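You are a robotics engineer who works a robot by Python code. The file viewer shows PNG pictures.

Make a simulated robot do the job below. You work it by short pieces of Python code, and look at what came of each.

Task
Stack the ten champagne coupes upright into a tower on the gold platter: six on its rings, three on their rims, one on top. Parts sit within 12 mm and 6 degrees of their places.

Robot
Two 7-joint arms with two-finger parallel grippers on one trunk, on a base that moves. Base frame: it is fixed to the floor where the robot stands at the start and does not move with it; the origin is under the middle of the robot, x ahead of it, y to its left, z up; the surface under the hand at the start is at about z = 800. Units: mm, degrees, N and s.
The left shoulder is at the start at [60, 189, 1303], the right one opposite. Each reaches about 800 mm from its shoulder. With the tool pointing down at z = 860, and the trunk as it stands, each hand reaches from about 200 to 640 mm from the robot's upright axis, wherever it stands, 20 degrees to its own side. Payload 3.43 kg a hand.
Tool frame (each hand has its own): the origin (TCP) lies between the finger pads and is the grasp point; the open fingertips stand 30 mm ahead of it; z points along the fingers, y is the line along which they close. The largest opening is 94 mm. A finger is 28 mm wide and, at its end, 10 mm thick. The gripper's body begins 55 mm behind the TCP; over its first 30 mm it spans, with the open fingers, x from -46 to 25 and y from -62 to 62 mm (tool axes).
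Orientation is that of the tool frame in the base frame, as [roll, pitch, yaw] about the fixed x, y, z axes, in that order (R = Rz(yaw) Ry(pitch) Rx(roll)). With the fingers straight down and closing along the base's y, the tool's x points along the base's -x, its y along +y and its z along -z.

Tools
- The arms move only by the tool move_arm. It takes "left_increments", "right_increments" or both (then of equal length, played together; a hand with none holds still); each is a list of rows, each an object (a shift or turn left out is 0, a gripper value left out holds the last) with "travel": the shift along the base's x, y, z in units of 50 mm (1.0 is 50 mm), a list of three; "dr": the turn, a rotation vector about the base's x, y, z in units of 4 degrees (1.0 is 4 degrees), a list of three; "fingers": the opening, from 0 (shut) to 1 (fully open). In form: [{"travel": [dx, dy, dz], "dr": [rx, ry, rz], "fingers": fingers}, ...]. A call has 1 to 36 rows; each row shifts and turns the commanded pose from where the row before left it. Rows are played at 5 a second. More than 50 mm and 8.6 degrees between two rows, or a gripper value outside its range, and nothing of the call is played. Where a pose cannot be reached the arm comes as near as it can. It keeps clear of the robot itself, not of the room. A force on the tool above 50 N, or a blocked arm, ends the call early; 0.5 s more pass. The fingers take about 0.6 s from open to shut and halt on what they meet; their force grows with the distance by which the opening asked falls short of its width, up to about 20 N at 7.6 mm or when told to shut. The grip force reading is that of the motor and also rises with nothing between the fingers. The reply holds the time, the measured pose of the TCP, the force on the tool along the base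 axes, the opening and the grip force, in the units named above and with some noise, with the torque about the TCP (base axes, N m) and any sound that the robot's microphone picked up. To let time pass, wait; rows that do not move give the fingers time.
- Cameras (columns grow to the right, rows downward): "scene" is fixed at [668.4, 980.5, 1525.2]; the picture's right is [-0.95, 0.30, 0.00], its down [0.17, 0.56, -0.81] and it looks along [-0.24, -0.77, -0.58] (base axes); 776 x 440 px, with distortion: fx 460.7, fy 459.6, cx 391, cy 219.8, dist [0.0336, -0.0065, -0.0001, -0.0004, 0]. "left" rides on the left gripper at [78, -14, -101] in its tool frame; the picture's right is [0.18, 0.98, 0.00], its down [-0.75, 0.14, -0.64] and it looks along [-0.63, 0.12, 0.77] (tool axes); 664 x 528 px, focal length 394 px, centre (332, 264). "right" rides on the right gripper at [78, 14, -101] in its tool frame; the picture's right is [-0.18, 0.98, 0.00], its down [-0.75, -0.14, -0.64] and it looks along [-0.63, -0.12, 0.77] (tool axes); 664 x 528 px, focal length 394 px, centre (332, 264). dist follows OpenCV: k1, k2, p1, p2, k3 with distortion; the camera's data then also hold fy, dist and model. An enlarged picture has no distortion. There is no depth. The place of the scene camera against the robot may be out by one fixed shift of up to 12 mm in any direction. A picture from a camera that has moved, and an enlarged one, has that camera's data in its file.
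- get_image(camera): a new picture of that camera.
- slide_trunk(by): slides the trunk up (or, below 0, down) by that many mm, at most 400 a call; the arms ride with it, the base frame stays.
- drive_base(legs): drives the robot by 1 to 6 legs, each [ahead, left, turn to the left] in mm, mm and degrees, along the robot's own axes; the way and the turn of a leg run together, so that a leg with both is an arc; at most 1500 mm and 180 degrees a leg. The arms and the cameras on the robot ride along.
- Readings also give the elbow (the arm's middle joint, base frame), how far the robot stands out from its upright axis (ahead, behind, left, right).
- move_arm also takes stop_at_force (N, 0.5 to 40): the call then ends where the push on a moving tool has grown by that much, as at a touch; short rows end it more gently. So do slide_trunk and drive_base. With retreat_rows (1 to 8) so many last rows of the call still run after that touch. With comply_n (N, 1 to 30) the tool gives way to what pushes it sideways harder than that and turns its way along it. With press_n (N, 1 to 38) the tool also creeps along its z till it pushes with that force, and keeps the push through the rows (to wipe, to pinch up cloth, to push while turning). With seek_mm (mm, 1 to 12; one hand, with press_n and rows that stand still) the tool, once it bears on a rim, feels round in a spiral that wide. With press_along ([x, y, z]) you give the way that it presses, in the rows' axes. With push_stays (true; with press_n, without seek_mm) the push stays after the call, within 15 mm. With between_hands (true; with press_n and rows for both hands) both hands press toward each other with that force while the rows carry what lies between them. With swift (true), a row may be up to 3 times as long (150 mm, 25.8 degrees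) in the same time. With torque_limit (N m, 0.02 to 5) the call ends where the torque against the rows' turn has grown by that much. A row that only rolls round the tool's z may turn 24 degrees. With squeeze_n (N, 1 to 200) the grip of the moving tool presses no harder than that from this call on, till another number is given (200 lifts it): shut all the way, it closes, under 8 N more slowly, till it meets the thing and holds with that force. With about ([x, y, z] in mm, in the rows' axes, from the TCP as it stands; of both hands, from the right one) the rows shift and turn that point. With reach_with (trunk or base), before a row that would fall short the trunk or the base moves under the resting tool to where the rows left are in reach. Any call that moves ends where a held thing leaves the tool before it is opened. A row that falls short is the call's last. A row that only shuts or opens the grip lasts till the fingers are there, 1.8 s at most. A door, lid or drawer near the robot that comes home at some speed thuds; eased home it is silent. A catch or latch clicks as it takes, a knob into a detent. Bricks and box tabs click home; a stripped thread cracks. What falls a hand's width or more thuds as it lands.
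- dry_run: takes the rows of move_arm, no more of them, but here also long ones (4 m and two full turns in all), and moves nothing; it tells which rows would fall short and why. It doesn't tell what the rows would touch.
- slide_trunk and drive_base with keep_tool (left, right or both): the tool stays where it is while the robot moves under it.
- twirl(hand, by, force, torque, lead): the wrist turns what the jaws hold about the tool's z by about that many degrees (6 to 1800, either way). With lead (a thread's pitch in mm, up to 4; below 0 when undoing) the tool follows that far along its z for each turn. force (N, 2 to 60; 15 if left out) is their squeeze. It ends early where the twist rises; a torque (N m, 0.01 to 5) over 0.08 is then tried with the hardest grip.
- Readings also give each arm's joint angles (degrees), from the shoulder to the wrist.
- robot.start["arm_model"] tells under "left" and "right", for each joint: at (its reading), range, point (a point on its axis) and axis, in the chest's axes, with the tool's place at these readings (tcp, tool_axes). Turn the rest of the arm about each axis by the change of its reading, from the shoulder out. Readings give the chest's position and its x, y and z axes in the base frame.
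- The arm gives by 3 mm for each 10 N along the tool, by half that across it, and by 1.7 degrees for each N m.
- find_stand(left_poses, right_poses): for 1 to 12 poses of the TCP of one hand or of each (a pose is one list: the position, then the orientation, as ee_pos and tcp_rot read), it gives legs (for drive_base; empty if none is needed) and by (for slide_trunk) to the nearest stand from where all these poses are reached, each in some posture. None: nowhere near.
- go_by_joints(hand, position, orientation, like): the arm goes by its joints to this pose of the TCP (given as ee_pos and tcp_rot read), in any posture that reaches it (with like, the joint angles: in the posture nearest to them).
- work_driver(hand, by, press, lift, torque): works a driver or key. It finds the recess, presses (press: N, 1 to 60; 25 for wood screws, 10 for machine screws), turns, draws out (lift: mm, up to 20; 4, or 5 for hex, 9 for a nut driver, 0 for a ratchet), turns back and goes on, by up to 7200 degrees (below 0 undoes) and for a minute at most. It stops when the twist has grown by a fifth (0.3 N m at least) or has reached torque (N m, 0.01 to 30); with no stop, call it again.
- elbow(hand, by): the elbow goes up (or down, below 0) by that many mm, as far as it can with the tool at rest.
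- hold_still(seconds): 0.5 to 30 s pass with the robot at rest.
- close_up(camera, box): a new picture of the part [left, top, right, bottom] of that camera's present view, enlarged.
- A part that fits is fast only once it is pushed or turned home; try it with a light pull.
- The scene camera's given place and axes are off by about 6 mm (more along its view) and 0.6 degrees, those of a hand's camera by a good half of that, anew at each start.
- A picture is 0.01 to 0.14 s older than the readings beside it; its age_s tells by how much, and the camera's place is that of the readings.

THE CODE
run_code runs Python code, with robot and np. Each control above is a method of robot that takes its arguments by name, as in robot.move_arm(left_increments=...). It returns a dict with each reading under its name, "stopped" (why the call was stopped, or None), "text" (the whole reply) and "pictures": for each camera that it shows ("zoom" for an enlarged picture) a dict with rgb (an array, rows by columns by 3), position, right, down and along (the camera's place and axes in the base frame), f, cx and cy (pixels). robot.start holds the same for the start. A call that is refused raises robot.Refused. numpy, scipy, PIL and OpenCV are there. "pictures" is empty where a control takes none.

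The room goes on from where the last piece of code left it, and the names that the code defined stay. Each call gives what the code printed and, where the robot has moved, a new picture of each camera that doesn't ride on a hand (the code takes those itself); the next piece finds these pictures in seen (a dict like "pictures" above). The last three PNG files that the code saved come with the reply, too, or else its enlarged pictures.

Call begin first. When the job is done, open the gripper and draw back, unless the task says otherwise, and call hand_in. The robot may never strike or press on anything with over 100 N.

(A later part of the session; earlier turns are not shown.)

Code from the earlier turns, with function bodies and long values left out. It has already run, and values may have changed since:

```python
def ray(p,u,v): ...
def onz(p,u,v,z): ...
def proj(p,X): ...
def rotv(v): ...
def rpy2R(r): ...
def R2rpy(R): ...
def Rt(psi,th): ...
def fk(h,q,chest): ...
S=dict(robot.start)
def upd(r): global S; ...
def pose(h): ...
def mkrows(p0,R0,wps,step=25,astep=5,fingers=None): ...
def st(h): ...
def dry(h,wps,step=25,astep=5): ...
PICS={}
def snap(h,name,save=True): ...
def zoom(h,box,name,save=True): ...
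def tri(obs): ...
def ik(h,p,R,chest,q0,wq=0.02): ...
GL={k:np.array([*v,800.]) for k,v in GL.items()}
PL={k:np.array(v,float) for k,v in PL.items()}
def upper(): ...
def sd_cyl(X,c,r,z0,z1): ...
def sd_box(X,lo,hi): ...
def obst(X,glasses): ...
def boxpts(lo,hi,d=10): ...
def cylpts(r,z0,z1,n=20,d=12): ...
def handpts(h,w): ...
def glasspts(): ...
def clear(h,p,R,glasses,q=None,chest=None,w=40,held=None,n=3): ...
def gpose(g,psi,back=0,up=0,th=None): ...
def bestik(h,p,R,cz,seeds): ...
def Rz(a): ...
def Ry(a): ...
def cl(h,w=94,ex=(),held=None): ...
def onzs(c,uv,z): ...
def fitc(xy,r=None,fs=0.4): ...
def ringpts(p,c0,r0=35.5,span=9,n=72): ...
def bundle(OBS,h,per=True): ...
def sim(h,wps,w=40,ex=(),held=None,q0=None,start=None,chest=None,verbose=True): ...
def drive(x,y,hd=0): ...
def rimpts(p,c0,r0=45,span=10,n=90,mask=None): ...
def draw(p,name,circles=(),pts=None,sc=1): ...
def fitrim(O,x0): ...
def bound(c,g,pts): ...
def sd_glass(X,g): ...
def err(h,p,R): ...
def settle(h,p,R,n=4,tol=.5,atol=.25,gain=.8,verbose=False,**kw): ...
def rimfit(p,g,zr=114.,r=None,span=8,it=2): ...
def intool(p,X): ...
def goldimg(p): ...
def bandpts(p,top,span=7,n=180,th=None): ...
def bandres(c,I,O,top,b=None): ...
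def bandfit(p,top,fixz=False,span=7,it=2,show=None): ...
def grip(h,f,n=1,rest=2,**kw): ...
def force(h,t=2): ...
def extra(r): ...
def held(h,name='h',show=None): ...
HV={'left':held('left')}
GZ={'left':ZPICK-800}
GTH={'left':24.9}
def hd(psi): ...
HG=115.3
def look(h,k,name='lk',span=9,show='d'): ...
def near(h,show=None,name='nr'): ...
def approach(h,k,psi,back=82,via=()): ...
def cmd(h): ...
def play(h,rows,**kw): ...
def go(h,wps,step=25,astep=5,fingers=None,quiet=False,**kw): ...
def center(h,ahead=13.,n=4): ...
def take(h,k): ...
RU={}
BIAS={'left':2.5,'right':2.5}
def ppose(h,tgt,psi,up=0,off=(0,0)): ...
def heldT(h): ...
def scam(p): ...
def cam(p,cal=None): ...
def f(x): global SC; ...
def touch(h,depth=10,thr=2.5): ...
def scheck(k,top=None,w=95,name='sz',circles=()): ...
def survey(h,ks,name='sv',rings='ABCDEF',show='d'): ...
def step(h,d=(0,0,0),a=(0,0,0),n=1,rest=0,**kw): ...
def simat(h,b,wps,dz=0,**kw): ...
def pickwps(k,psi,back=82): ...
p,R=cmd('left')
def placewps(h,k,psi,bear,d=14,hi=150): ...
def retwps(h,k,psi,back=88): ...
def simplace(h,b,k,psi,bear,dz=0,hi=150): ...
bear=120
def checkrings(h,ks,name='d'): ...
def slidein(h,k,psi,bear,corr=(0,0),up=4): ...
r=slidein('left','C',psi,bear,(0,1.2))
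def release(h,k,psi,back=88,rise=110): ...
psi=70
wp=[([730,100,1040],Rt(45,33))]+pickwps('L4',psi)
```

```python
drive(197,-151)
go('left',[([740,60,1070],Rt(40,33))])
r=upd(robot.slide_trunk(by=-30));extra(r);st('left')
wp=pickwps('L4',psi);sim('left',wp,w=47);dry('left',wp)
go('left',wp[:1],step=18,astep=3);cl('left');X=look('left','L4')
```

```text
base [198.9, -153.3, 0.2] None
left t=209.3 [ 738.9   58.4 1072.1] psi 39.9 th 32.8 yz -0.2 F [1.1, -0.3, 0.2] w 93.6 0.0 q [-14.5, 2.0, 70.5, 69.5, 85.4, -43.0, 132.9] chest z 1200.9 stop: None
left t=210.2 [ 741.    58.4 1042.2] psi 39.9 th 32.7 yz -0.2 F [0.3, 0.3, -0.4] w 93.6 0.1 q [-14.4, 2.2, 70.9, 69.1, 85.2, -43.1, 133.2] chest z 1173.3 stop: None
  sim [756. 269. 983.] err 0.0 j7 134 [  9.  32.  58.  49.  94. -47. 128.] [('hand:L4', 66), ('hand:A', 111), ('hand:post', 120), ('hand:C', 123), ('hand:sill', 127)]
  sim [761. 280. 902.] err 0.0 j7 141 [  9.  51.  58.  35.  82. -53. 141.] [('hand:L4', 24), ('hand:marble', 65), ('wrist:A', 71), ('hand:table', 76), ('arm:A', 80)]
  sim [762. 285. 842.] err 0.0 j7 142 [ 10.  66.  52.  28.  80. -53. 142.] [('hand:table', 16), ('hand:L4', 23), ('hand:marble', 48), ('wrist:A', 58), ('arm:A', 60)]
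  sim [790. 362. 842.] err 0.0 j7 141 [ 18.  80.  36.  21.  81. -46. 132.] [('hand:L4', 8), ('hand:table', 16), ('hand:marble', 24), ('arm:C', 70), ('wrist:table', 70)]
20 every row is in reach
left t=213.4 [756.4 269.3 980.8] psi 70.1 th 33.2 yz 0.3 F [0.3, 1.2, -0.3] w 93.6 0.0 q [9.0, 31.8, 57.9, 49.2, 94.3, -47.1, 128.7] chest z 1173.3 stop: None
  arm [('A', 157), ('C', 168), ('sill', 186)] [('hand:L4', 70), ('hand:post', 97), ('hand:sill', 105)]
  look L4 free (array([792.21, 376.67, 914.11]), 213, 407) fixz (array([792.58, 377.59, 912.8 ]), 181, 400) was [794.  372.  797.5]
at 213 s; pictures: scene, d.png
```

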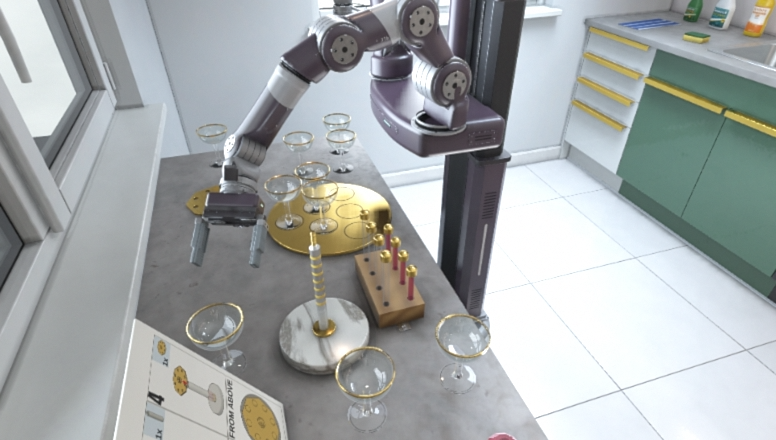

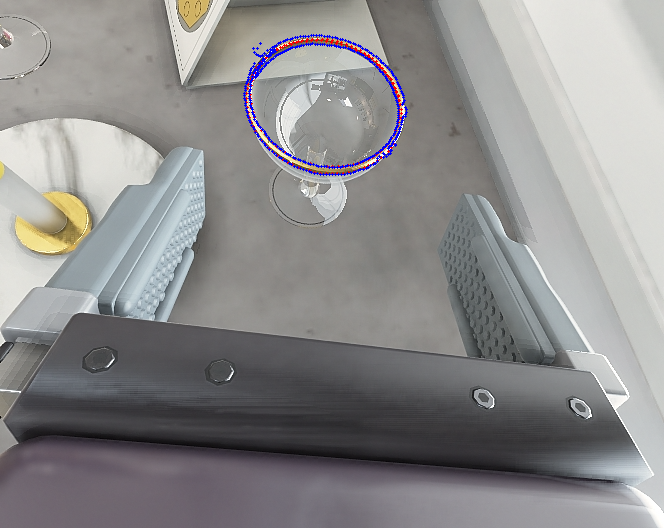

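```python
GL['L4'][:2]=[792.4,377.0]
approach('left','L4',psi)
zoom('scene',[160,170,420,400],'sz');
```

```text
left t=216.3 [762.5 301.9 841. ] psi 70.2 th 25.1 yz 0.0 F [0.0, 0.2, -0.1] w 47.3 0.1 q [11.2, 66.8, 51.5, 27.0, 79.4, -52.0, 141.9] chest z 1173.3 stop: None
  arm [('C', 70), ('A', 73), ('table', 80)] [('hand:table', 16), ('hand:L4', 32), ('hand:marble', 40)]
left t=219.7 [788.3 367.  840.4] psi 70.3 th 25.1 yz 0.0 F [-0.5, -0.9, 0.7] w 47.3 0.0 q [18.1, 79.2, 36.6, 21.3, 80.4, -46.2, 132.3] chest z 1173.3 stop: None
  arm [('pinsC', 72), ('table', 81), ('C', 105)] [('hand:L4', 8), ('hand:table', 15), ('hand:marble', 20)]
  near: rim ahead 11.4 left -0.7 up 71.1 (132, 218) abs [792.78 377.53 911.5 ]
at 220 s; pictures: scene, d.png, sz.png
```

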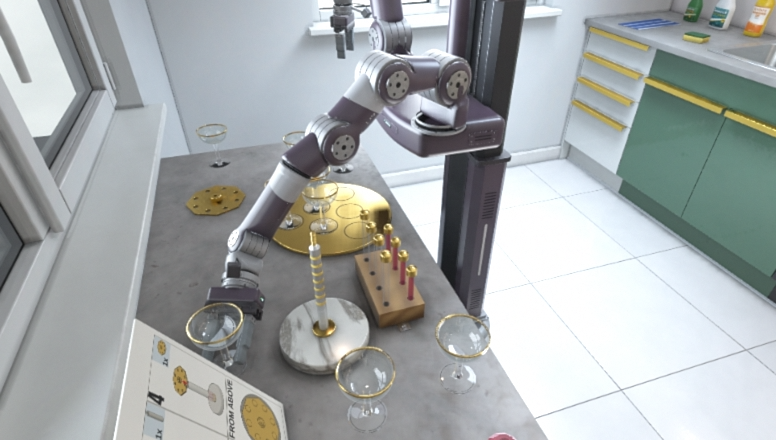

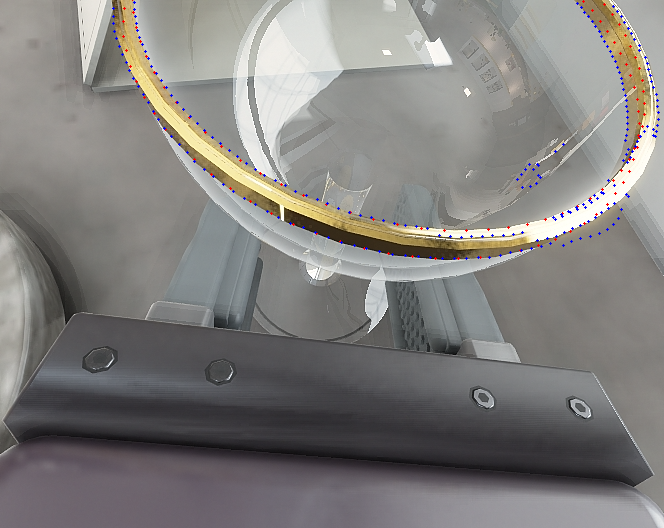

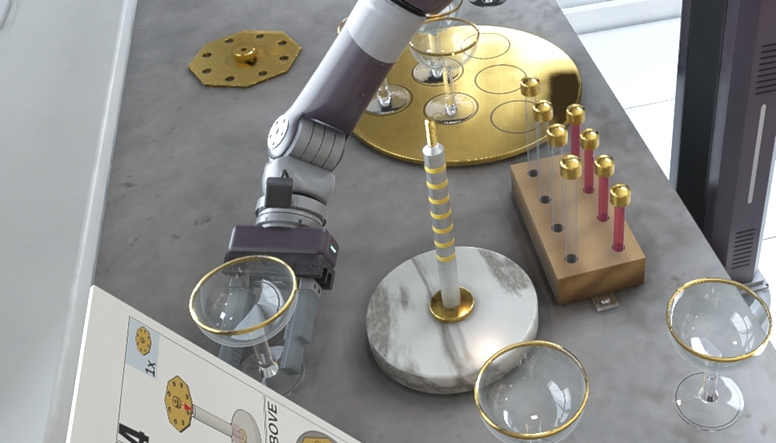

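```python
take('left','L4')
p,R=cmd('left')
wp=[(p+[-5,-15,50],R),([770,280,1030],Rt(65,25)),([780,0,1045],Rt(25,25)),([780,-150,1045],Rt(5,25))]
sim('left',wp,w=12,held=heldT('left'));dry('left',wp)
go('left',wp,step=18,astep=3);cl('left',w=12,held=heldT('left'))
simplace('left',(-110,20),'E',0,180)
```

```text
left t=221.1 [788.2 367.  840. ] psi 70.2 th 25.0 yz 0.1 F [0.5, -0.2, -0.1] w 23.3 0.1 q [18.1, 79.1, 36.7, 21.3, 80.3, -46.2, 132.4] chest z 1173.3 stop: None
left t=222.4 [788.6 366.8 840.4] psi 70.2 th 25.1 yz 0.2 F [-0.9, 0.3, -0.3] w 13.8 5.6 q [18.1, 79.1, 36.8, 21.3, 80.3, -46.2, 132.5] chest z 1173.3 stop: None
left t=223.1 [788.5 367.  840.4] psi 70.4 th 25.3 yz 0.1 F [-0.1, 0.1, 0.5] w 13.5 9.7 q [18.1, 79.1, 36.7, 21.3, 80.4, -46.2, 132.4] chest z 1173.3 stop: None
Traceback (most recent call last):
  File "code49", line 2, in <module>
    take('left','L4')
    ~~~~^^^^^^^^^^^^^
  File "code34", line 37, in take
    assert 9<S[h+'_grip_width']<13.5
           ^^^^^^^^^^^^^^^^^^^^^^^^^
AssertionError
at 223 s; pictures: scene
```

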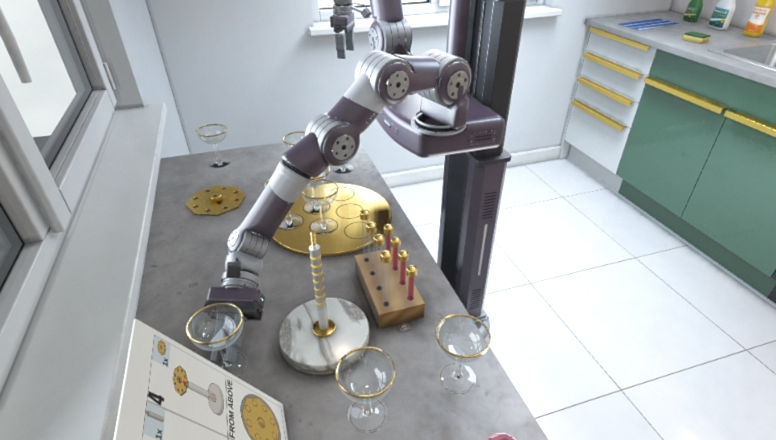

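```python
print(force('left'),S['left_grip_width'],S['left_finger_force'])
near('left',show='d')
zoom('left',[250,150,420,350],'z1')
zoom('scene',[200,320,270,380],'sz');
```

```text
[ 0.14 -0.09  0.04] 13.4 9.8
  near: rim ahead 11.9 left -0.3 up 71.1 (117, 205) abs [792.79 378.07 911.45]
at 225 s; pictures: scene, d.png, z1.png, sz.png
```

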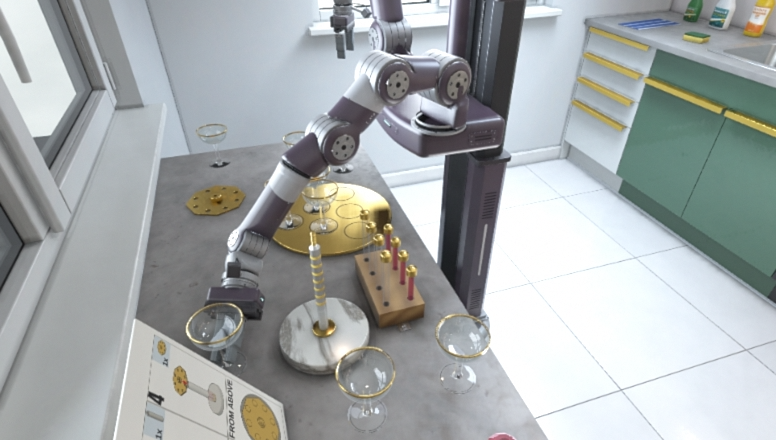

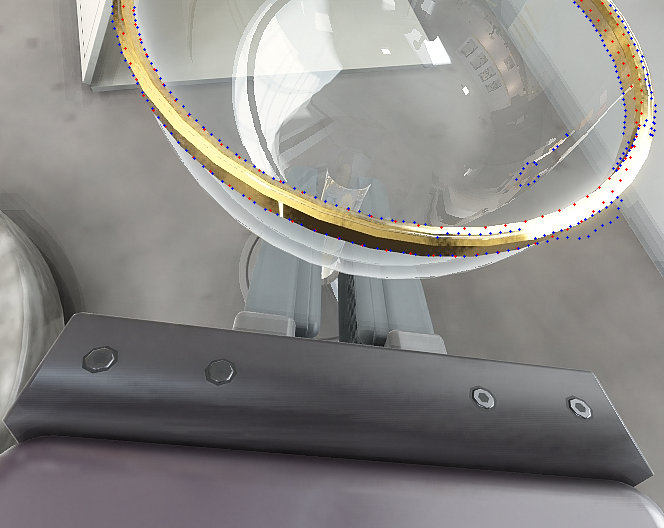

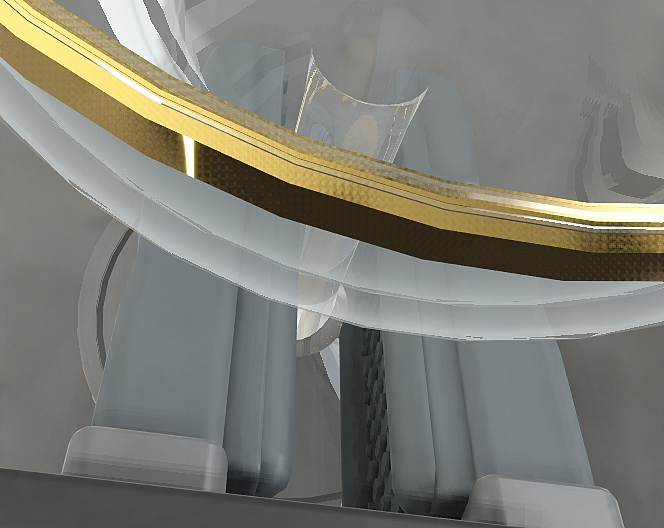

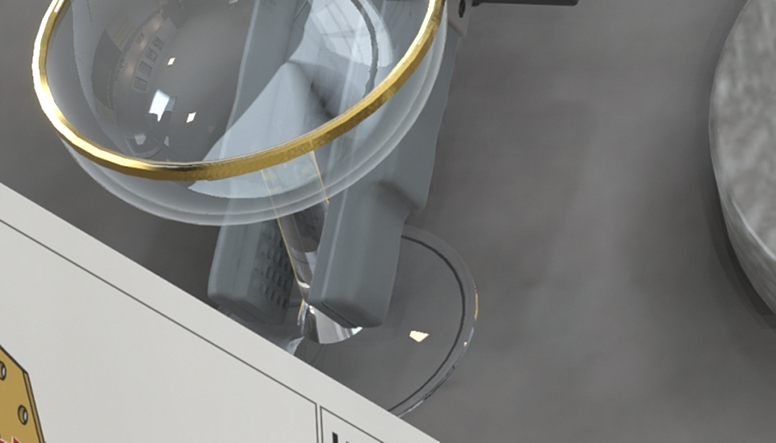

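```python
grip('left',.3)
step('left',-hd(70)*2+[0,0,2.5],n=2,rest=1);near('left')
grip('left',0,squeeze_n=7);grip('left',0,squeeze_n=11);near('left');print(force('left'),S['left_grip_width'])
```

```text
left t=226.1 [788.5 367.  840.6] psi 70.4 th 25.3 yz 0.1 F [-0.2, 0.4, -0.4] w 28.4 0.2 q [18.1, 79.1, 36.6, 21.4, 80.4, -46.2, 132.3] chest z 1173.3 stop: None
  near: rim ahead 13.3 left -1.8 up 66.8 (131, 224) abs [793.45 377.51 911.28]
left t=229.4 [787.6 365.  843.9] psi 70.2 th 25.1 yz 0.0 F [0.5, 0.3, 0.7] w 11.8 7.6 q [17.9, 77.7, 38.0, 21.9, 80.1, -46.4, 132.8] chest z 1173.3 stop: None
left t=230.1 [787.6 365.1 843.9] psi 70.3 th 25.1 yz -0.0 F [-0.1, -0.3, -0.4] w 11.7 11.1 q [17.9, 77.7, 38.0, 21.9, 80.1, -46.4, 132.8] chest z 1173.3 stop: None
  near: rim ahead 13.8 left -0.9 up 68.2 (135, 225) abs [793.06 377.76 912.09]
[ 0.2  -0.37 -0.13] 11.7
at 232 s; pictures: scene
```

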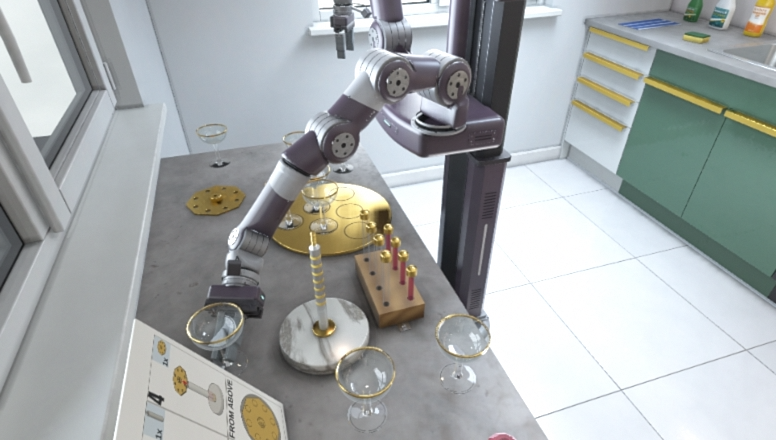

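```python
GH=41;AH=13
def lift(h,k):
    assert 9<S[h+'_grip_width']<12.4
    v,psi=near(h,name='grasp');p,R=pose(h)
    GZ[h]=HG-.8-v[2];GTH[h]=np.degrees(np.arcsin(-R[2,2]));RU[h]=v[2];print('  GZ',GZ[h],p[2]-GL[k][2]);GZ[h]=(GZ[h]+p[2]-GL[k][2])/2
    step(h,(0,0,20),n=6);print('weight',force(h,1.5));HV[h]=held(h,show='d');del GL[k]
def take(h,k):
    grip(h,.25);grip(h,0,squeeze_n=7);grip(h,0,squeeze_n=11);lift(h,k)
def center(h,ahead=14.,up=68.5,n=4):
    for i in range(n+1):
        v,psi=near(h)
        assert abs(v[1])<12 and abs(v[0]-ahead)<9 and abs(v[2]-up)<6
        if (abs(v[1])<1.4 and abs(v[0]-ahead)<2.2 and abs(v[2]-up)<1.8) or i==n: break
        step(h,Rz(psi)@np.array([(v[0]-ahead)*.6,v[1]*.6,(v[2]-up)*.5]),n=2,rest=1)
    return v
lift('left','L4')
p,R=cmd('left')
wp=[(p+[-5,-15,50],R),([770,280,1030],Rt(65,25)),([780,0,1045],Rt(25,25)),([780,-150,1045],Rt(5,25))]
sim('left',wp,w=12,held=heldT('left'));dry('left',wp)
go('left',wp,step=18,astep=3);cl('left',w=12,held=heldT('left'))
simplace('left',(-110,20),'E',0,180)
```

```text
near: rim ahead 13.8 left -0.9 up 68.2 (132, 223) abs [793.15 377.75 912.09]
  GZ 46.30845512305689 46.39999999999998
weight [-0.17 -0.15 -0.84]
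  rim in tool [ 66.05   0.47 -15.1 ] (127, 195) rim abs [792.85 377.93 930.77]
  sim [783. 350. 914.] err 0.0 j7 133 [ 17.  58.  49.  32.  81. -47. 133.] [('held:table', 30), ('hand:marble', 34), ('hand:table', 51), ('held:marble', 61), ('held:card', 68)]
  sim [ 770.  280. 1030.] err 0.0 j7 134 [ 10.  27.  60.  51.  83. -49. 132.] [('held:marble', 74), ('held:table', 79), ('hand:marble', 80), ('held:card', 86), ('hand:post', 93)]
  sim [ 780.    0. 1045.] err 0.0 j7 142 [-18.   7.  74.  62.  67. -42. 142.] [('held:sill', 94), ('hand:A', 108), ('hand:sill', 112), ('held:A', 116), ('hand:post', 127)]
  sim [ 780. -150. 1045.] err 0.0 j7 142 [-31.  11.  71.  57.  62. -37. 141.] [('held:sill', 93), ('hand:A', 106), ('hand:sill', 112), ('held:A', 113), ('hand:B', 132)]
27 every row is in reach
left t=243.3 [ 777.4 -149.  1045. ] psi 5.0 th 24.8 yz -0.0 F [0.4, -0.4, -0.8] w 12.3 11.1 q [-31.5, 9.5, 72.7, 56.9, 62.5, -37.2, 140.2] chest z 1168.3 stop: None
  arm [('B', 166), ('A', 180), ('R3', 194)] [('held:sill', 96), ('hand:A', 114), ('hand:sill', 118)]
at (-110, 20) psi 0
  sim [ 433.  -38. 1004.] err 0.0 j7 145 [-39.  15.  75.  53.  62. -41. 145.] [('held:C', 49), ('held:B', 50), ('hand:C', 76), ('hand:B', 77), ('held:A', 107)]
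  sim [440. -38. 866.] err 0.0 j7 156 [-39.  45.  73.  34.  53. -45. 156.] [('held:platter', 14), ('held:B', 17), ('held:C', 18), ('held:table', 20), ('hand:platter', 34)]
  sim [454. -38. 858.] err 0.0 j7 155 [-38.  50.  69.  32.  53. -44. 155.] [('held:B', 4), ('held:platter', 6), ('held:C', 6), ('held:table', 12), ('hand:platter', 26)]
  sim [366. -38. 854.] err 0.0 j7 162 [-47.  38.  83.  40.  56. -53. 162.] [('hand:platter', 22), ('hand:table', 28), ('hand:C', 49), ('hand:B', 50), ('wrist:table', 105)]
  sim [366. -38. 964.] err 0.0 j7 161 [-46.  10.  81.  61.  65. -43. 150.] [('hand:platter', 36), ('hand:table', 42), ('hand:C', 103), ('hand:B', 105), ('wrist:table', 158)]
at 243 s; pictures: scene, d.png
```

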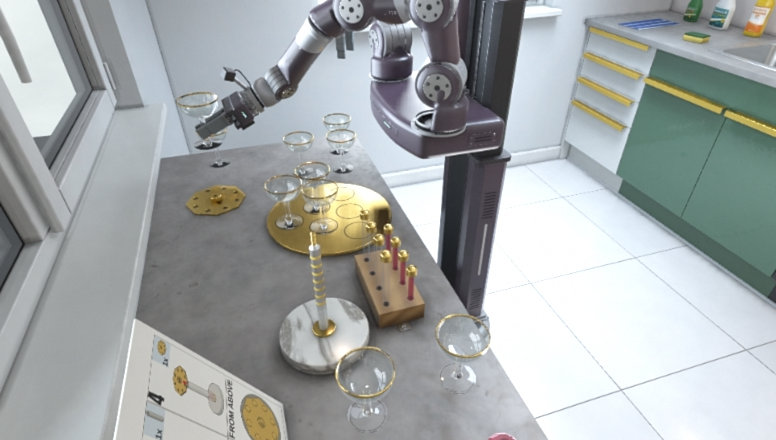

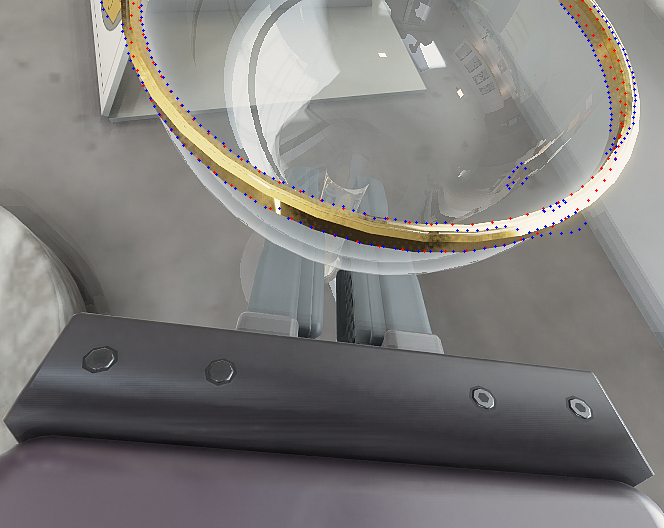

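```python
print(force('left',3),S['left_grip_width'],S['left_finger_force'])
held('left','h2',show='d')
c=scam(robot.start['pictures']['scene']);uv=proj(c,pose('left')[0]+[0,0,15])[0]
zoom('scene',[uv[0]-55,uv[1]-40,uv[0]+55,uv[1]+40],'sz');
print(force('left',3),S['left_grip_width'],S['left_finger_force']);held('left','h2');
```

```text
[ 0.13 -0.02 -1.36] 12.3 11.0
  rim in tool [ 67.26   2.98 -17.51] (93, 215) rim abs [ 790.04 -150.85 1113.5 ]
[-0.08 -0.17 -1.08] 12.3 11.6
  rim in tool [ 67.26   2.99 -17.49] (98, 213) rim abs [ 790.06 -150.85 1113.49]
at 249 s; pictures: scene, d.png, sz.png
```

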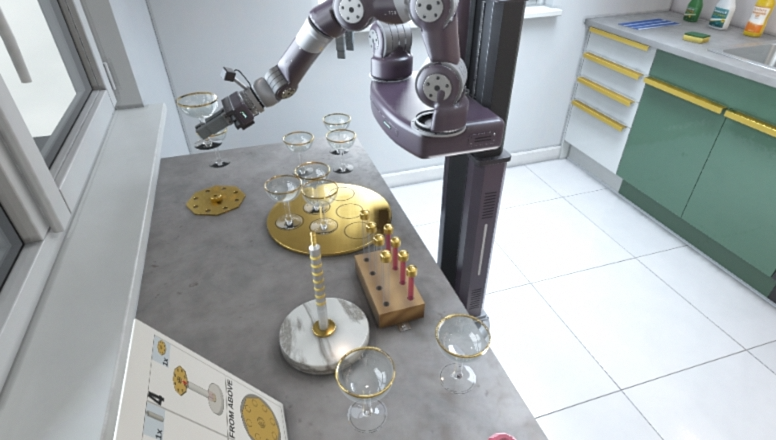

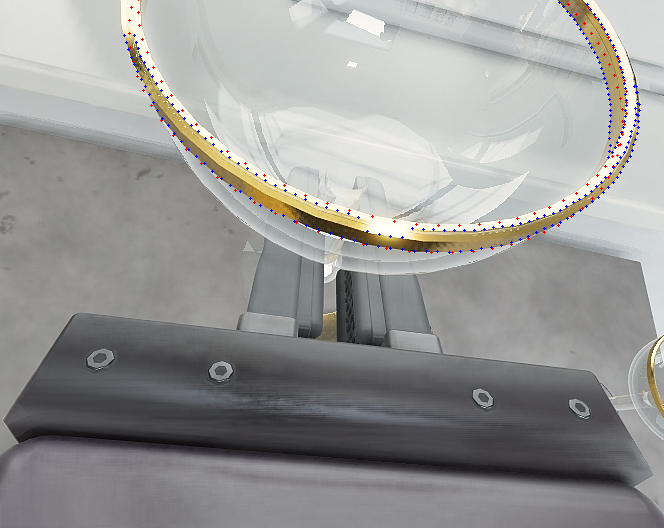

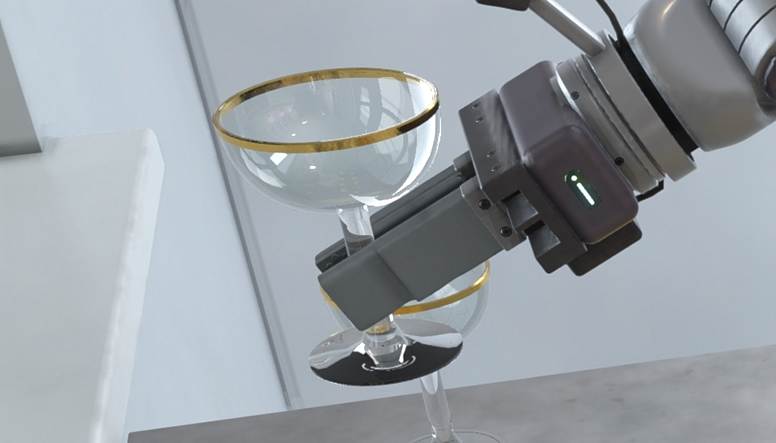

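```python
HV['left']=np.array([66.4,1.,-15.8])
PL['E'][:2]=[465.3,-37.2];PL['D'][:2]=[466.6,-132.6];PL['F'][:2]=[464.0,58.3]
drive(-120,20);st('left');psi=0;bear=180
wp=placewps('left','E',psi,bear)
sim('left',wp,w=12,held=heldT('left'));dry('left',wp+retwps('left','E',psi))
go('left',wp[:1],step=18,astep=3);go('left',wp[1:2],step=12);cl('left',w=12,held=heldT('left'))
checkrings('left','BCDEF')
def heldcirc(h):
    p,R=pose(h);psi=np.degrees(np.arctan2(R[1,2],R[0,2]));o=R@(HV[h]*[1,.3,1])-BIAS[h]*hd(psi);F=np.r_[p[:2]+o[:2],p[2]-GZ[h]]
    return [(F+[0,0,1],32.5,(0,255,0)),(F+[0,0,HG],44,(0,255,0))]
scheck('E',circles=heldcirc('left'));
```

```text
base [-118.3, 19.7, 0.4] None
left t=251.8 [ 460.5   25.3 1044.3] psi 5.4 th 25.0 yz -0.1 F [0.0, -0.2, -1.1] w 12.3 11.3 q [-31.6, 9.5, 72.6, 57.0, 62.7, -37.3, 140.1] chest z 1168.7 stop: None
  sim [ 433.  -37. 1004.] err 0.0 j7 144 [-39.  17.  74.  52.  61. -40. 144.] [('held:C', 50), ('held:B', 50), ('hand:C', 76), ('hand:B', 77), ('held:A', 111)]
  sim [440. -37. 866.] err 0.0 j7 155 [-38.  47.  71.  33.  53. -44. 155.] [('held:platter', 14), ('held:B', 18), ('held:C', 18), ('held:table', 20), ('hand:platter', 34)]
  sim [454. -37. 858.] err 0.0 j7 154 [-37.  51.  68.  31.  53. -43. 154.] [('held:B', 5), ('held:platter', 6), ('held:C', 6), ('held:table', 12), ('hand:platter', 26)]
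20 every row is in reach
left t=253.2 [ 430.6  -34.3 1003.9] psi 0.2 th 24.7 yz 0.1 F [0.1, 0.0, -1.7] w 12.3 11.0 q [-39.3, 15.9, 74.7, 52.4, 61.0, -40.5, 144.8] chest z 1169.6 stop: None
left t=256.2 [438.2 -35.1 866.4] psi 0.2 th 24.8 yz 0.1 F [0.0, -0.1, -0.9] w 12.3 11.1 q [-38.7, 46.5, 71.6, 33.1, 52.8, -44.7, 155.2] chest z 1169.6 stop: None
  arm [('table', 125), ('platter', 134), ('C', 209)] [('held:platter', 14), ('held:C', 19), ('held:table', 20)]
   ring C 21 [-1.31 -1.02 38.1 ]
   ring D 55 [ 0.82 -1.11 35.8 ]
   ring F 72 [ 0.59 -1.1  35.94]
at 256 s; pictures: scene, d.png, sz.png
```

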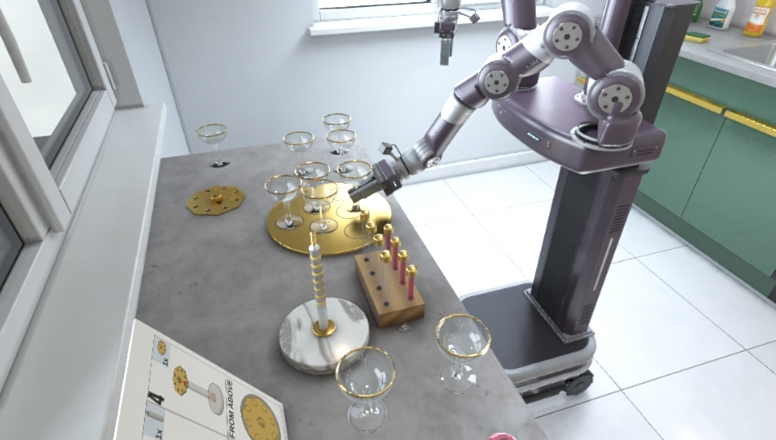

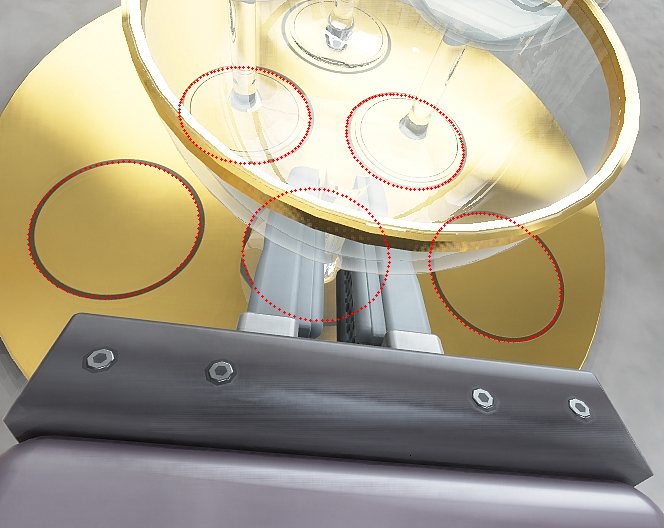

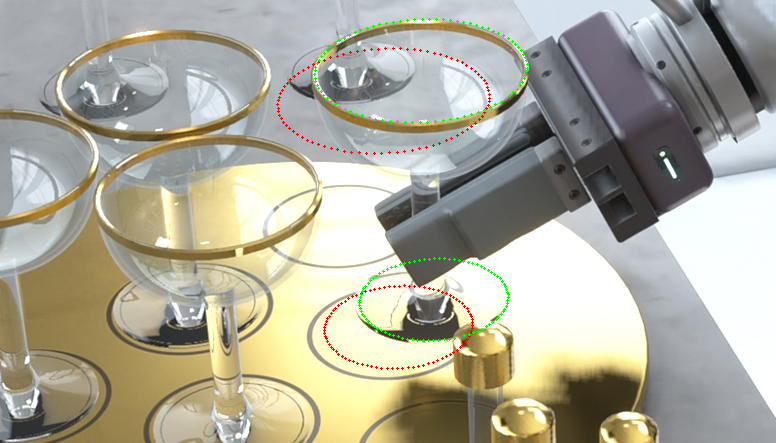

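```python
r=slidein('left','E',psi,bear,(0,-.3))
if not r['stopped']:
    touch('left');print(err('left',*ppose('left',PL['E'],psi)))
checkrings('left','BCDEF');scheck('E',circles=[(GL['C']+[0,0,HG],44,(0,0,255)),(GL['B']+[0,0,HG],44,(0,0,255))]);
```

```text
left t=257.9 [453.2 -35.5 858.5] psi 0.2 th 24.8 yz 0.1 F [0.0, -0.4, -0.5] w 12.3 11.1 q [-37.6, 51.3, 67.9, 30.4, 52.8, -43.3, 153.9] chest z 1169.6 stop: None
  err [ 0.86 -1.7  -0.65] [ 0.08  0.2  -0.22]
   >> stopped in row 15 (left hand): the force on the tool changed by as much as was asked; the commanded pose now lies on the row's line, as far along as the tool got
  touch [-0.06  0.07 -1.17] -> [ 0.32 -0.07  0.39] [453.5 -36.3 854.2]
(array([ 0.56, -0.6 , -0.35]), array([ 0.04,  0.2 , -0.21]))
   ring C 24 [-0.41 -0.2  35.88]
   ring D 40 [-0.25  0.43 35.38]
   ring F 50 [-0.22 -1.16 35.64]
at 264 s; pictures: scene, d.png, sz.png
```

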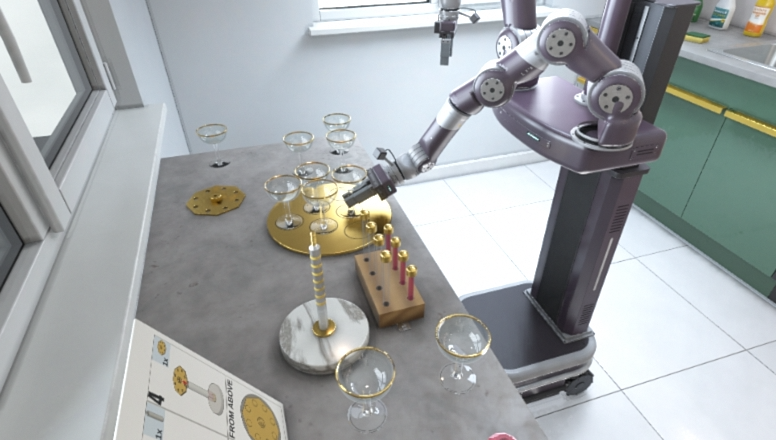

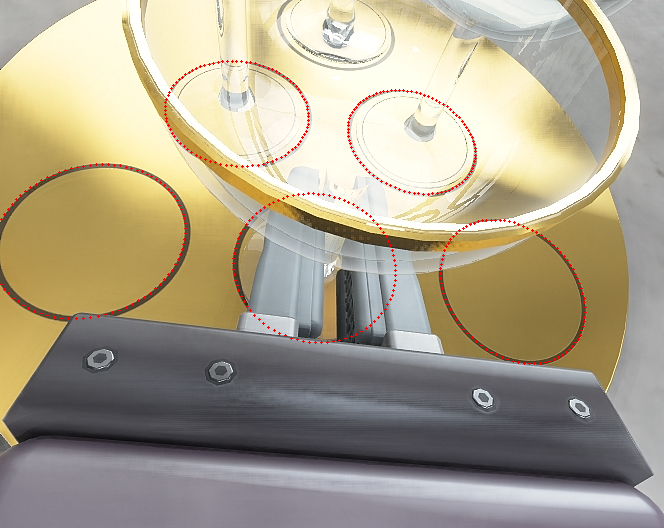

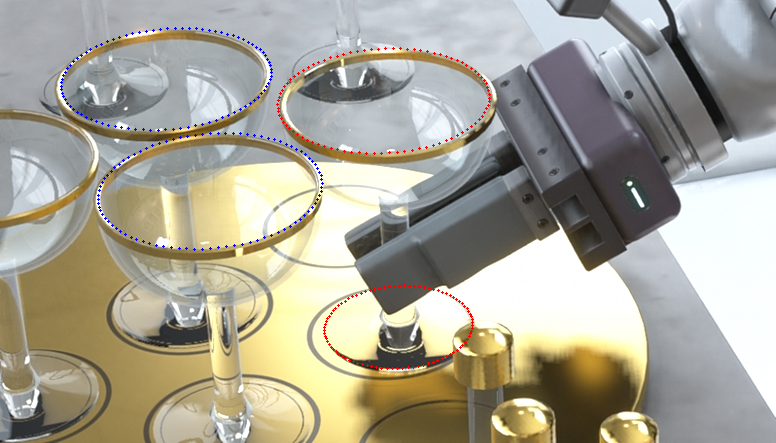

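```python
if release('left','E',psi):
    go('left',[([450,-30,1040],Rt(5,36))],fingers=1);survey('left','ABCE')
```

```text
left t=265.2 [454.4 -36.9 854.1] psi 0.2 th 24.9 yz 0.0 F [0.2, -0.1, 0.1] w 21.0 0.1 q [-37.6, 52.5, 67.3, 29.9, 52.8, -43.3, 153.9] chest z 1169.6 stop: None
left t=266.2 [454.5 -36.5 854.2] psi 0.3 th 24.9 yz -0.1 F [-1.5, 0.2, 0.2] w 47.0 0.0 q [-37.5, 52.5, 67.3, 29.9, 52.8, -43.3, 153.8] chest z 1169.6 stop: None
9 every row is in reach
left t=270.3 [366.2 -34.8 854.2] psi 0.3 th 24.9 yz -0.1 F [0.2, 0.6, 0.1] w 47.0 0.1 q [-46.1, 39.0, 81.6, 39.0, 55.3, -52.0, 161.6] chest z 1169.6 stop: None
left t=272.2 [363.5 -35.4 964. ] psi -0.4 th 30.3 yz 0.1 F [0.7, 0.7, 1.0] w 47.0 0.1 q [-45.2, 10.5, 81.0, 59.1, 64.1, -41.9, 149.4] chest z 1169.6 stop: None
left t=273.9 [ 449.   -29.9 1038.6] psi 4.9 th 36.1 yz -0.1 F [0.6, 0.2, 0.0] w 93.6 0.0 q [-37.0, 19.4, 54.9, 61.1, 87.7, -32.1, 119.9] chest z 1169.6 stop: None
  ring offset [-0.58  0.86] 6
   A [629.98 -35.05] vs plan [-0.42  0.15] (164, 351)
   B [549.31 -82.7 ] vs plan [0.52 1.25] (156, 397)
   C [547.21  12.84] vs plan [-0.25  1.83] (146, 418)
   E [468.18 -38.13] vs plan [ 2.88 -0.93] (49, 388)
at 274 s; pictures: scene, d.png
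```

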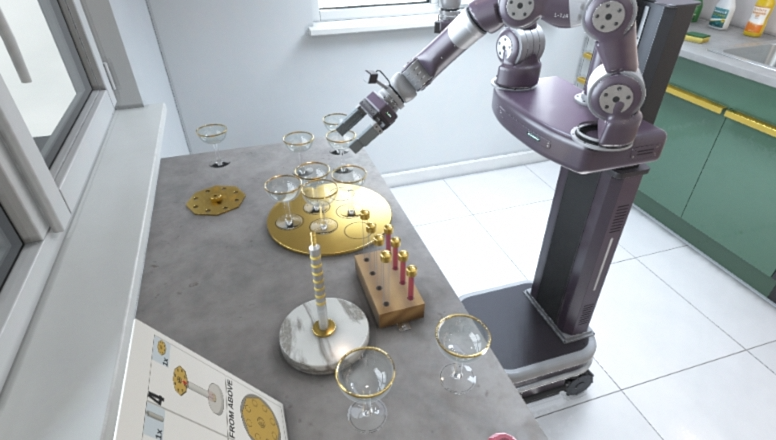

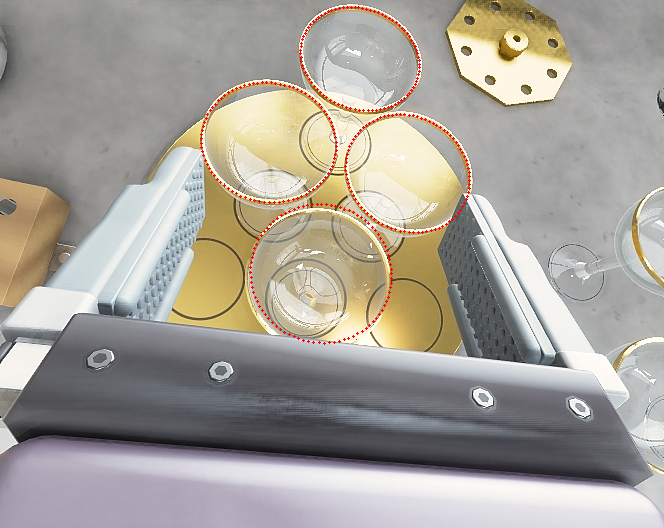

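```python
GL['E'][:2]=[466.2,-36.8];GL['B'][:2]=[549,-82.9];GL['C'][:2]=[547.1,12.7]
sc=dict(seen['scene']);print('cabinet',onz(sc,620,195,0),onz(sc,776,272,0))
go('left',[([430,-30,1075],Rt(10,33))])
drive(-180,130);st('left');psi=50
wp=[([350,250,1075],Rt(30,33))]+pickwps('L1',psi);sim('left',wp,w=47);dry('left',wp)
```

```text
cabinet [-1376.66  -872.24     0.  ] [-1630.14   -63.49     0.  ]
left t=274.8 [ 427.7  -30.6 1075.6] psi 9.8 th 33.2 yz -0.2 F [-0.6, 0.6, -0.6] w 93.6 0.0 q [-40.5, 14.4, 54.1, 64.9, 92.1, -39.6, 119.9] chest z 1169.6 stop: None
base [-184.3, 129.7, 0.5] None
left t=276.7 [ 363.8   80.4 1075. ] psi 9.9 th 33.1 yz -0.1 F [1.0, -0.8, -0.4] w 93.6 0.0 q [-40.6, 14.4, 54.2, 64.9, 92.1, -39.7, 120.2] chest z 1169.5 stop: None
  sim [ 350.  250. 1075.] err 0.0 j7 129 [-25.   1.  63.  76.  90. -44. 129.] [('hand:pinsC', 105), ('hand:pinsP', 106), ('hand:E', 148), ('hand:C', 174), ('hand:block', 197)]
  sim [328. 440. 986.] err 0.0 j7 146 [ -2.   7.  75.  69.  74. -43. 146.] [('hand:pinsP', 57), ('hand:L1', 68), ('hand:pinsC', 89), ('hand:block', 122), ('hand:table', 157)]
  sim [336. 449. 904.] err 0.0 j7 159 [ -2.  27.  81.  52.  63. -54. 159.] [('hand:L1', 25), ('hand:pinsP', 59), ('hand:block', 68), ('hand:table', 79), ('hand:pinsC', 113)]
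  sim [339. 453. 844.] err 0.0 j7 163 [ -1.  43.  77.  42.  60. -55. 163.] [('hand:table', 19), ('hand:L1', 24), ('hand:block', 49), ('hand:pinsP', 57), ('hand:pinsC', 111)]
  sim [391. 516. 844.] err 0.0 j7 162 [  8.  53.  66.  34.  56. -47. 156.] [('hand:L1', 7), ('hand:table', 19), ('hand:block', 31), ('hand:pinsP', 53), ('hand:pink', 80)]
27 every row is in reach
at 277 s; pictures: scene
```

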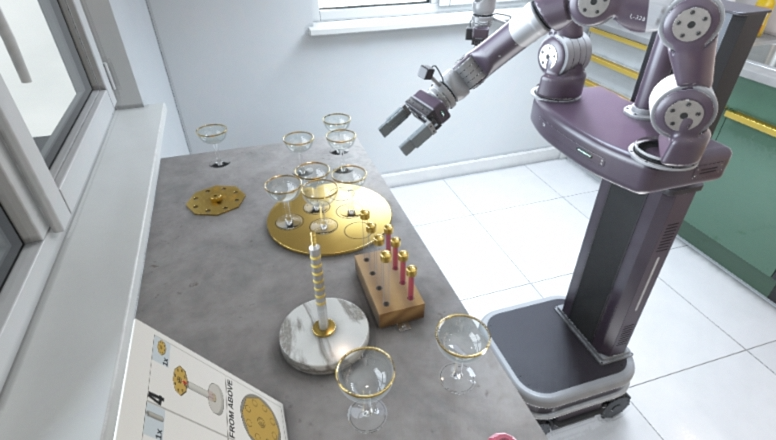

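```python
go('left',wp[:2],step=20,astep=3);cl('left');X=look('left','L1')
```

```text
left t=281.4 [328.1 439.8 985.4] psi 49.9 th 33.2 yz -0.2 F [0.7, 0.1, -0.6] w 93.6 0.1 q [-2.8, 6.9, 74.3, 69.3, 74.6, -43.1, 145.4] chest z 1169.5 stop: None
  arm [('pinsP', 204), ('pinsC', 231), ('L1', 255)] [('hand:pinsP', 57), ('hand:L1', 74), ('hand:pinsC', 96)]
  look L1 free (array([401.97, 526.52, 913.22]), 237, 359) fixz (array([402.23, 526.8 , 912.8 ]), 224, 362) was [399.  525.  797.5]
at 281 s; pictures: scene, d.png
```

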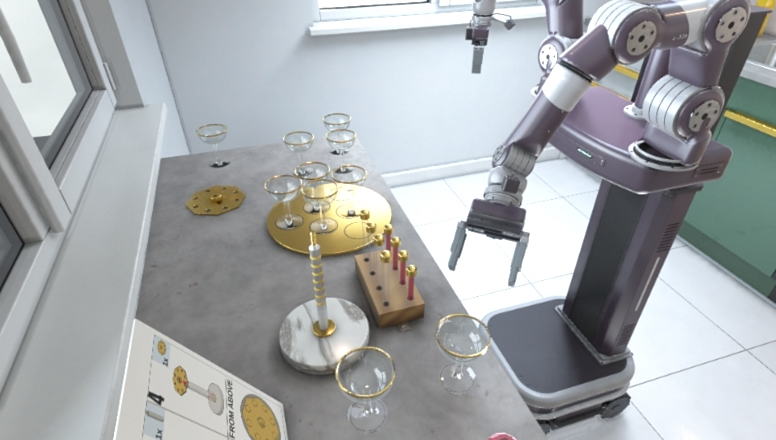

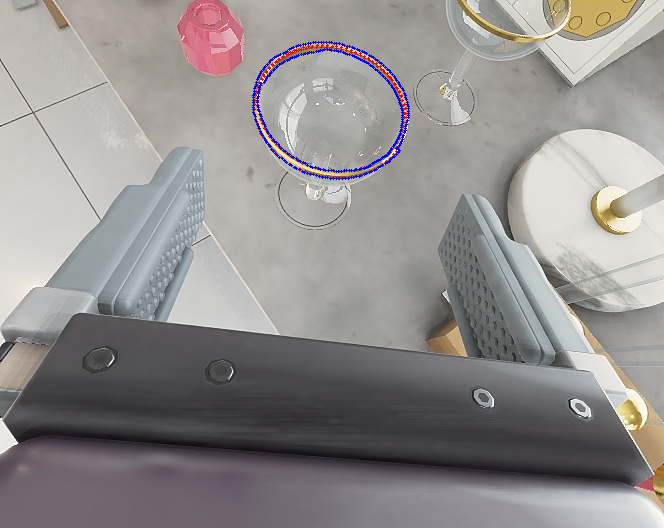

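```python
print('leg',onz(cam(PICS['lk']),60,25,0))
GL['L1'][:2]=[402,526.6];X2=look('left','L2',show=None);GL['L2'][:2]=X2[:2]
approach('left','L1',psi)
center('left');
```

```text
leg [ 322.78 1723.01    0.  ]
  look L2 free (array([561.49, 540.86, 922.08]), 73, 118) fixz (array([573.04, 546.14, 912.8 ]), 63, 120) was [572.  547.  797.5]
left t=284.2 [350.2 462.4 843.4] psi 49.9 th 24.9 yz -0.1 F [-0.4, -0.1, -0.7] w 46.7 0.1 q [-0.8, 44.6, 75.3, 40.1, 59.8, -53.4, 160.9] chest z 1169.5 stop: None
  arm [('table', 118), ('pinsP', 138), ('block', 141)] [('hand:table', 18), ('hand:L1', 35), ('hand:block', 38)]
left t=287.6 [395.4 518.3 844.6] psi 49.8 th 24.9 yz -0.1 F [0.5, 0.1, -0.1] w 46.7 0.1 q [7.0, 53.9, 65.2, 33.2, 56.7, -46.7, 154.6] chest z 1169.5 stop: None
  arm [('pinsP', 92), ('table', 96), ('block', 102)] [('hand:L1', 6), ('hand:table', 19), ('hand:block', 30)]
  near: rim ahead 11.1 left -0.6 up 66.0 (151, 215) abs [403.   526.4  910.58]
  near: rim ahead 11.1 left -0.6 up 65.9 (146, 221) abs [403.03 526.4  910.54]
  near: rim ahead 11.7 left 1.5 up 67.6 (133, 209) abs [402.59 526.16 910.98]
  near: rim ahead 13.4 left 0.4 up 69.0 (141, 200) abs [402.36 526.68 912.18]
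at 289 s; pictures: scene, d.png
```

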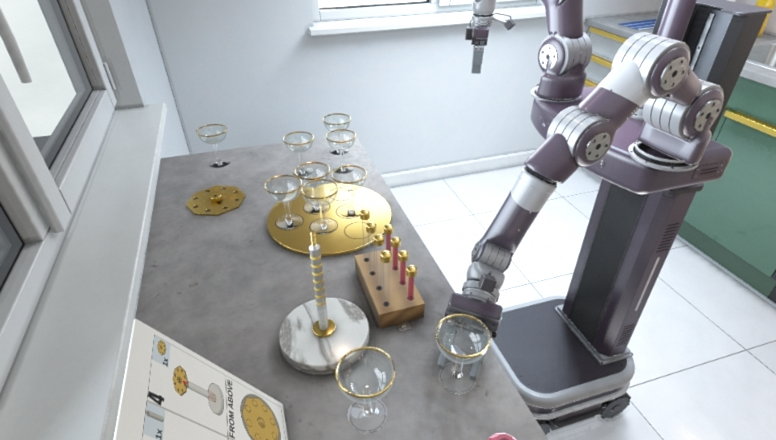

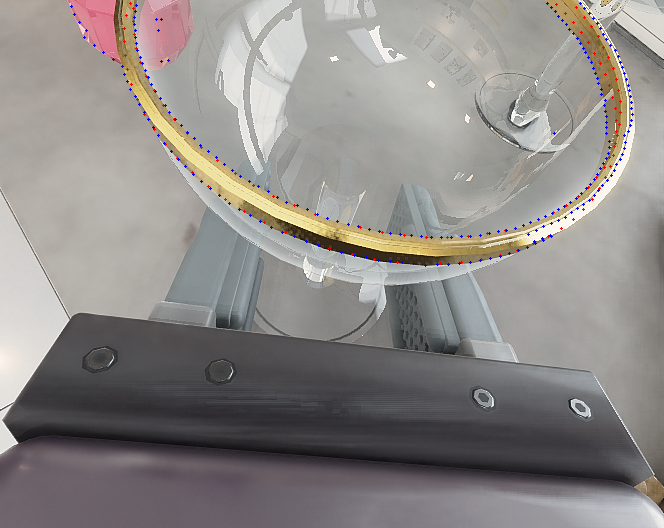

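```python
take('left','L1')
p,R=cmd('left');psi=-3;bear=150
wp=[(p+[-8,-8,50],R),([350,450,1060],Rt(45,25)),([330,250,1070],Rt(20,25)),([400,70,1050],Rt(psi,25))]
w2=placewps('left','F',psi,bear)
q=sim('left',wp+w2,w=12,held=heldT('left'));sim('left',retwps('left','F',psi),start=w2[-1],q0=q,w=47);dry('left',wp+w2)
```

```text
left t=290.5 [393.9 515.7 842. ] psi 50.1 th 24.9 yz 0.0 F [0.0, -0.4, 1.1] w 23.2 0.0 q [6.6, 54.2, 65.5, 33.2, 57.0, -47.3, 155.1] chest z 1169.5 stop: None
left t=292.1 [393.9 515.6 842.3] psi 50.2 th 25.2 yz 0.1 F [0.2, -1.0, -0.5] w 11.4 6.8 q [6.6, 54.0, 65.5, 33.3, 57.1, -47.1, 155.1] chest z 1169.5 stop: None
left t=293.3 [393.7 516.1 842.4] psi 50.3 th 25.1 yz 0.1 F [0.2, 0.1, 0.5] w 11.3 9.7 q [6.6, 53.9, 65.6, 33.3, 57.0, -47.1, 155.2] chest z 1168.7 stop: None
  near: rim ahead 14.0 left -1.0 up 68.9 (130, 199) abs [403.45 526.25 911.31]
  GZ 45.592919903291545 44.89999999999998
weight [-0.06 -0.05 -1.19]
  rim in tool [ 69.61   2.44 -15.45] (125, 205) rim abs [405.1  527.87 932.17]
  sim [385. 508. 913.] err 0.0 j7 154 [  7.  35.  72.  44.  59. -47. 153.] [('held:table', 30), ('hand:block', 35), ('hand:table', 50), ('hand:pinsP', 53), ('held:L2', 86)]
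  sim [ 350.  450. 1060.] err 0.0 j7 153 [ -0.  -2.  74.  72.  68. -44. 143.] [('hand:pinsP', 52), ('hand:block', 66), ('held:table', 81), ('held:pinsP', 90), ('hand:pinsC', 94)]
  sim [ 330.  250. 1070.] err 0.0 j7 145 [-26. -11.  76.  80.  67. -45. 145.] [('held:pinsP', 79), ('held:pinsC', 90), ('hand:pinsP', 103), ('hand:pinsC', 112), ('held:block', 168)]
  sim [ 400.   70. 1050.] err 0.0 j7 145 [-35.  16.  65.  56.  61. -34. 139.] [('held:pinsP', 72), ('held:pinsC', 72), ('held:E', 90), ('hand:pinsP', 96), ('hand:pinsC', 97)]
  sim [ 433.   70. 1003.] err 0.0 j7 142 [-33.  30.  62.  46.  57. -33. 142.] [('held:E', 44), ('held:C', 51), ('hand:E', 69), ('hand:C', 78), ('hand:pinsP', 87)]
  sim [439.  67. 865.] err 0.0 j7 150 [-33.  59.  57.  28.  50. -36. 150.] [('held:E', 12), ('held:platter', 14), ('held:C', 18), ('held:table', 20), ('hand:platter', 33)]
  sim [451.  60. 857.] err 0.0 j7 149 [-33.  65.  51.  26.  52. -35. 148.] [('held:E', 4), ('held:C', 4), ('held:platter', 6), ('held:table', 12), ('hand:E', 23)]
  sim [363.  64. 853.] err 0.0 j7 158 [-39.  48.  71.  34.  49. -45. 158.] [('hand:platter', 21), ('hand:table', 27), ('hand:E', 32), ('hand:block', 51), ('hand:C', 54)]
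  sim [363.  64. 963.] err 0.0 j7 158 [-39.  23.  71.  53.  59. -36. 147.] [('hand:platter', 35), ('hand:table', 41), ('hand:E', 50), ('hand:block', 72), ('hand:pinsP', 97)]
37 every row is in reach
at 297 s; pictures: scene, d.png
```

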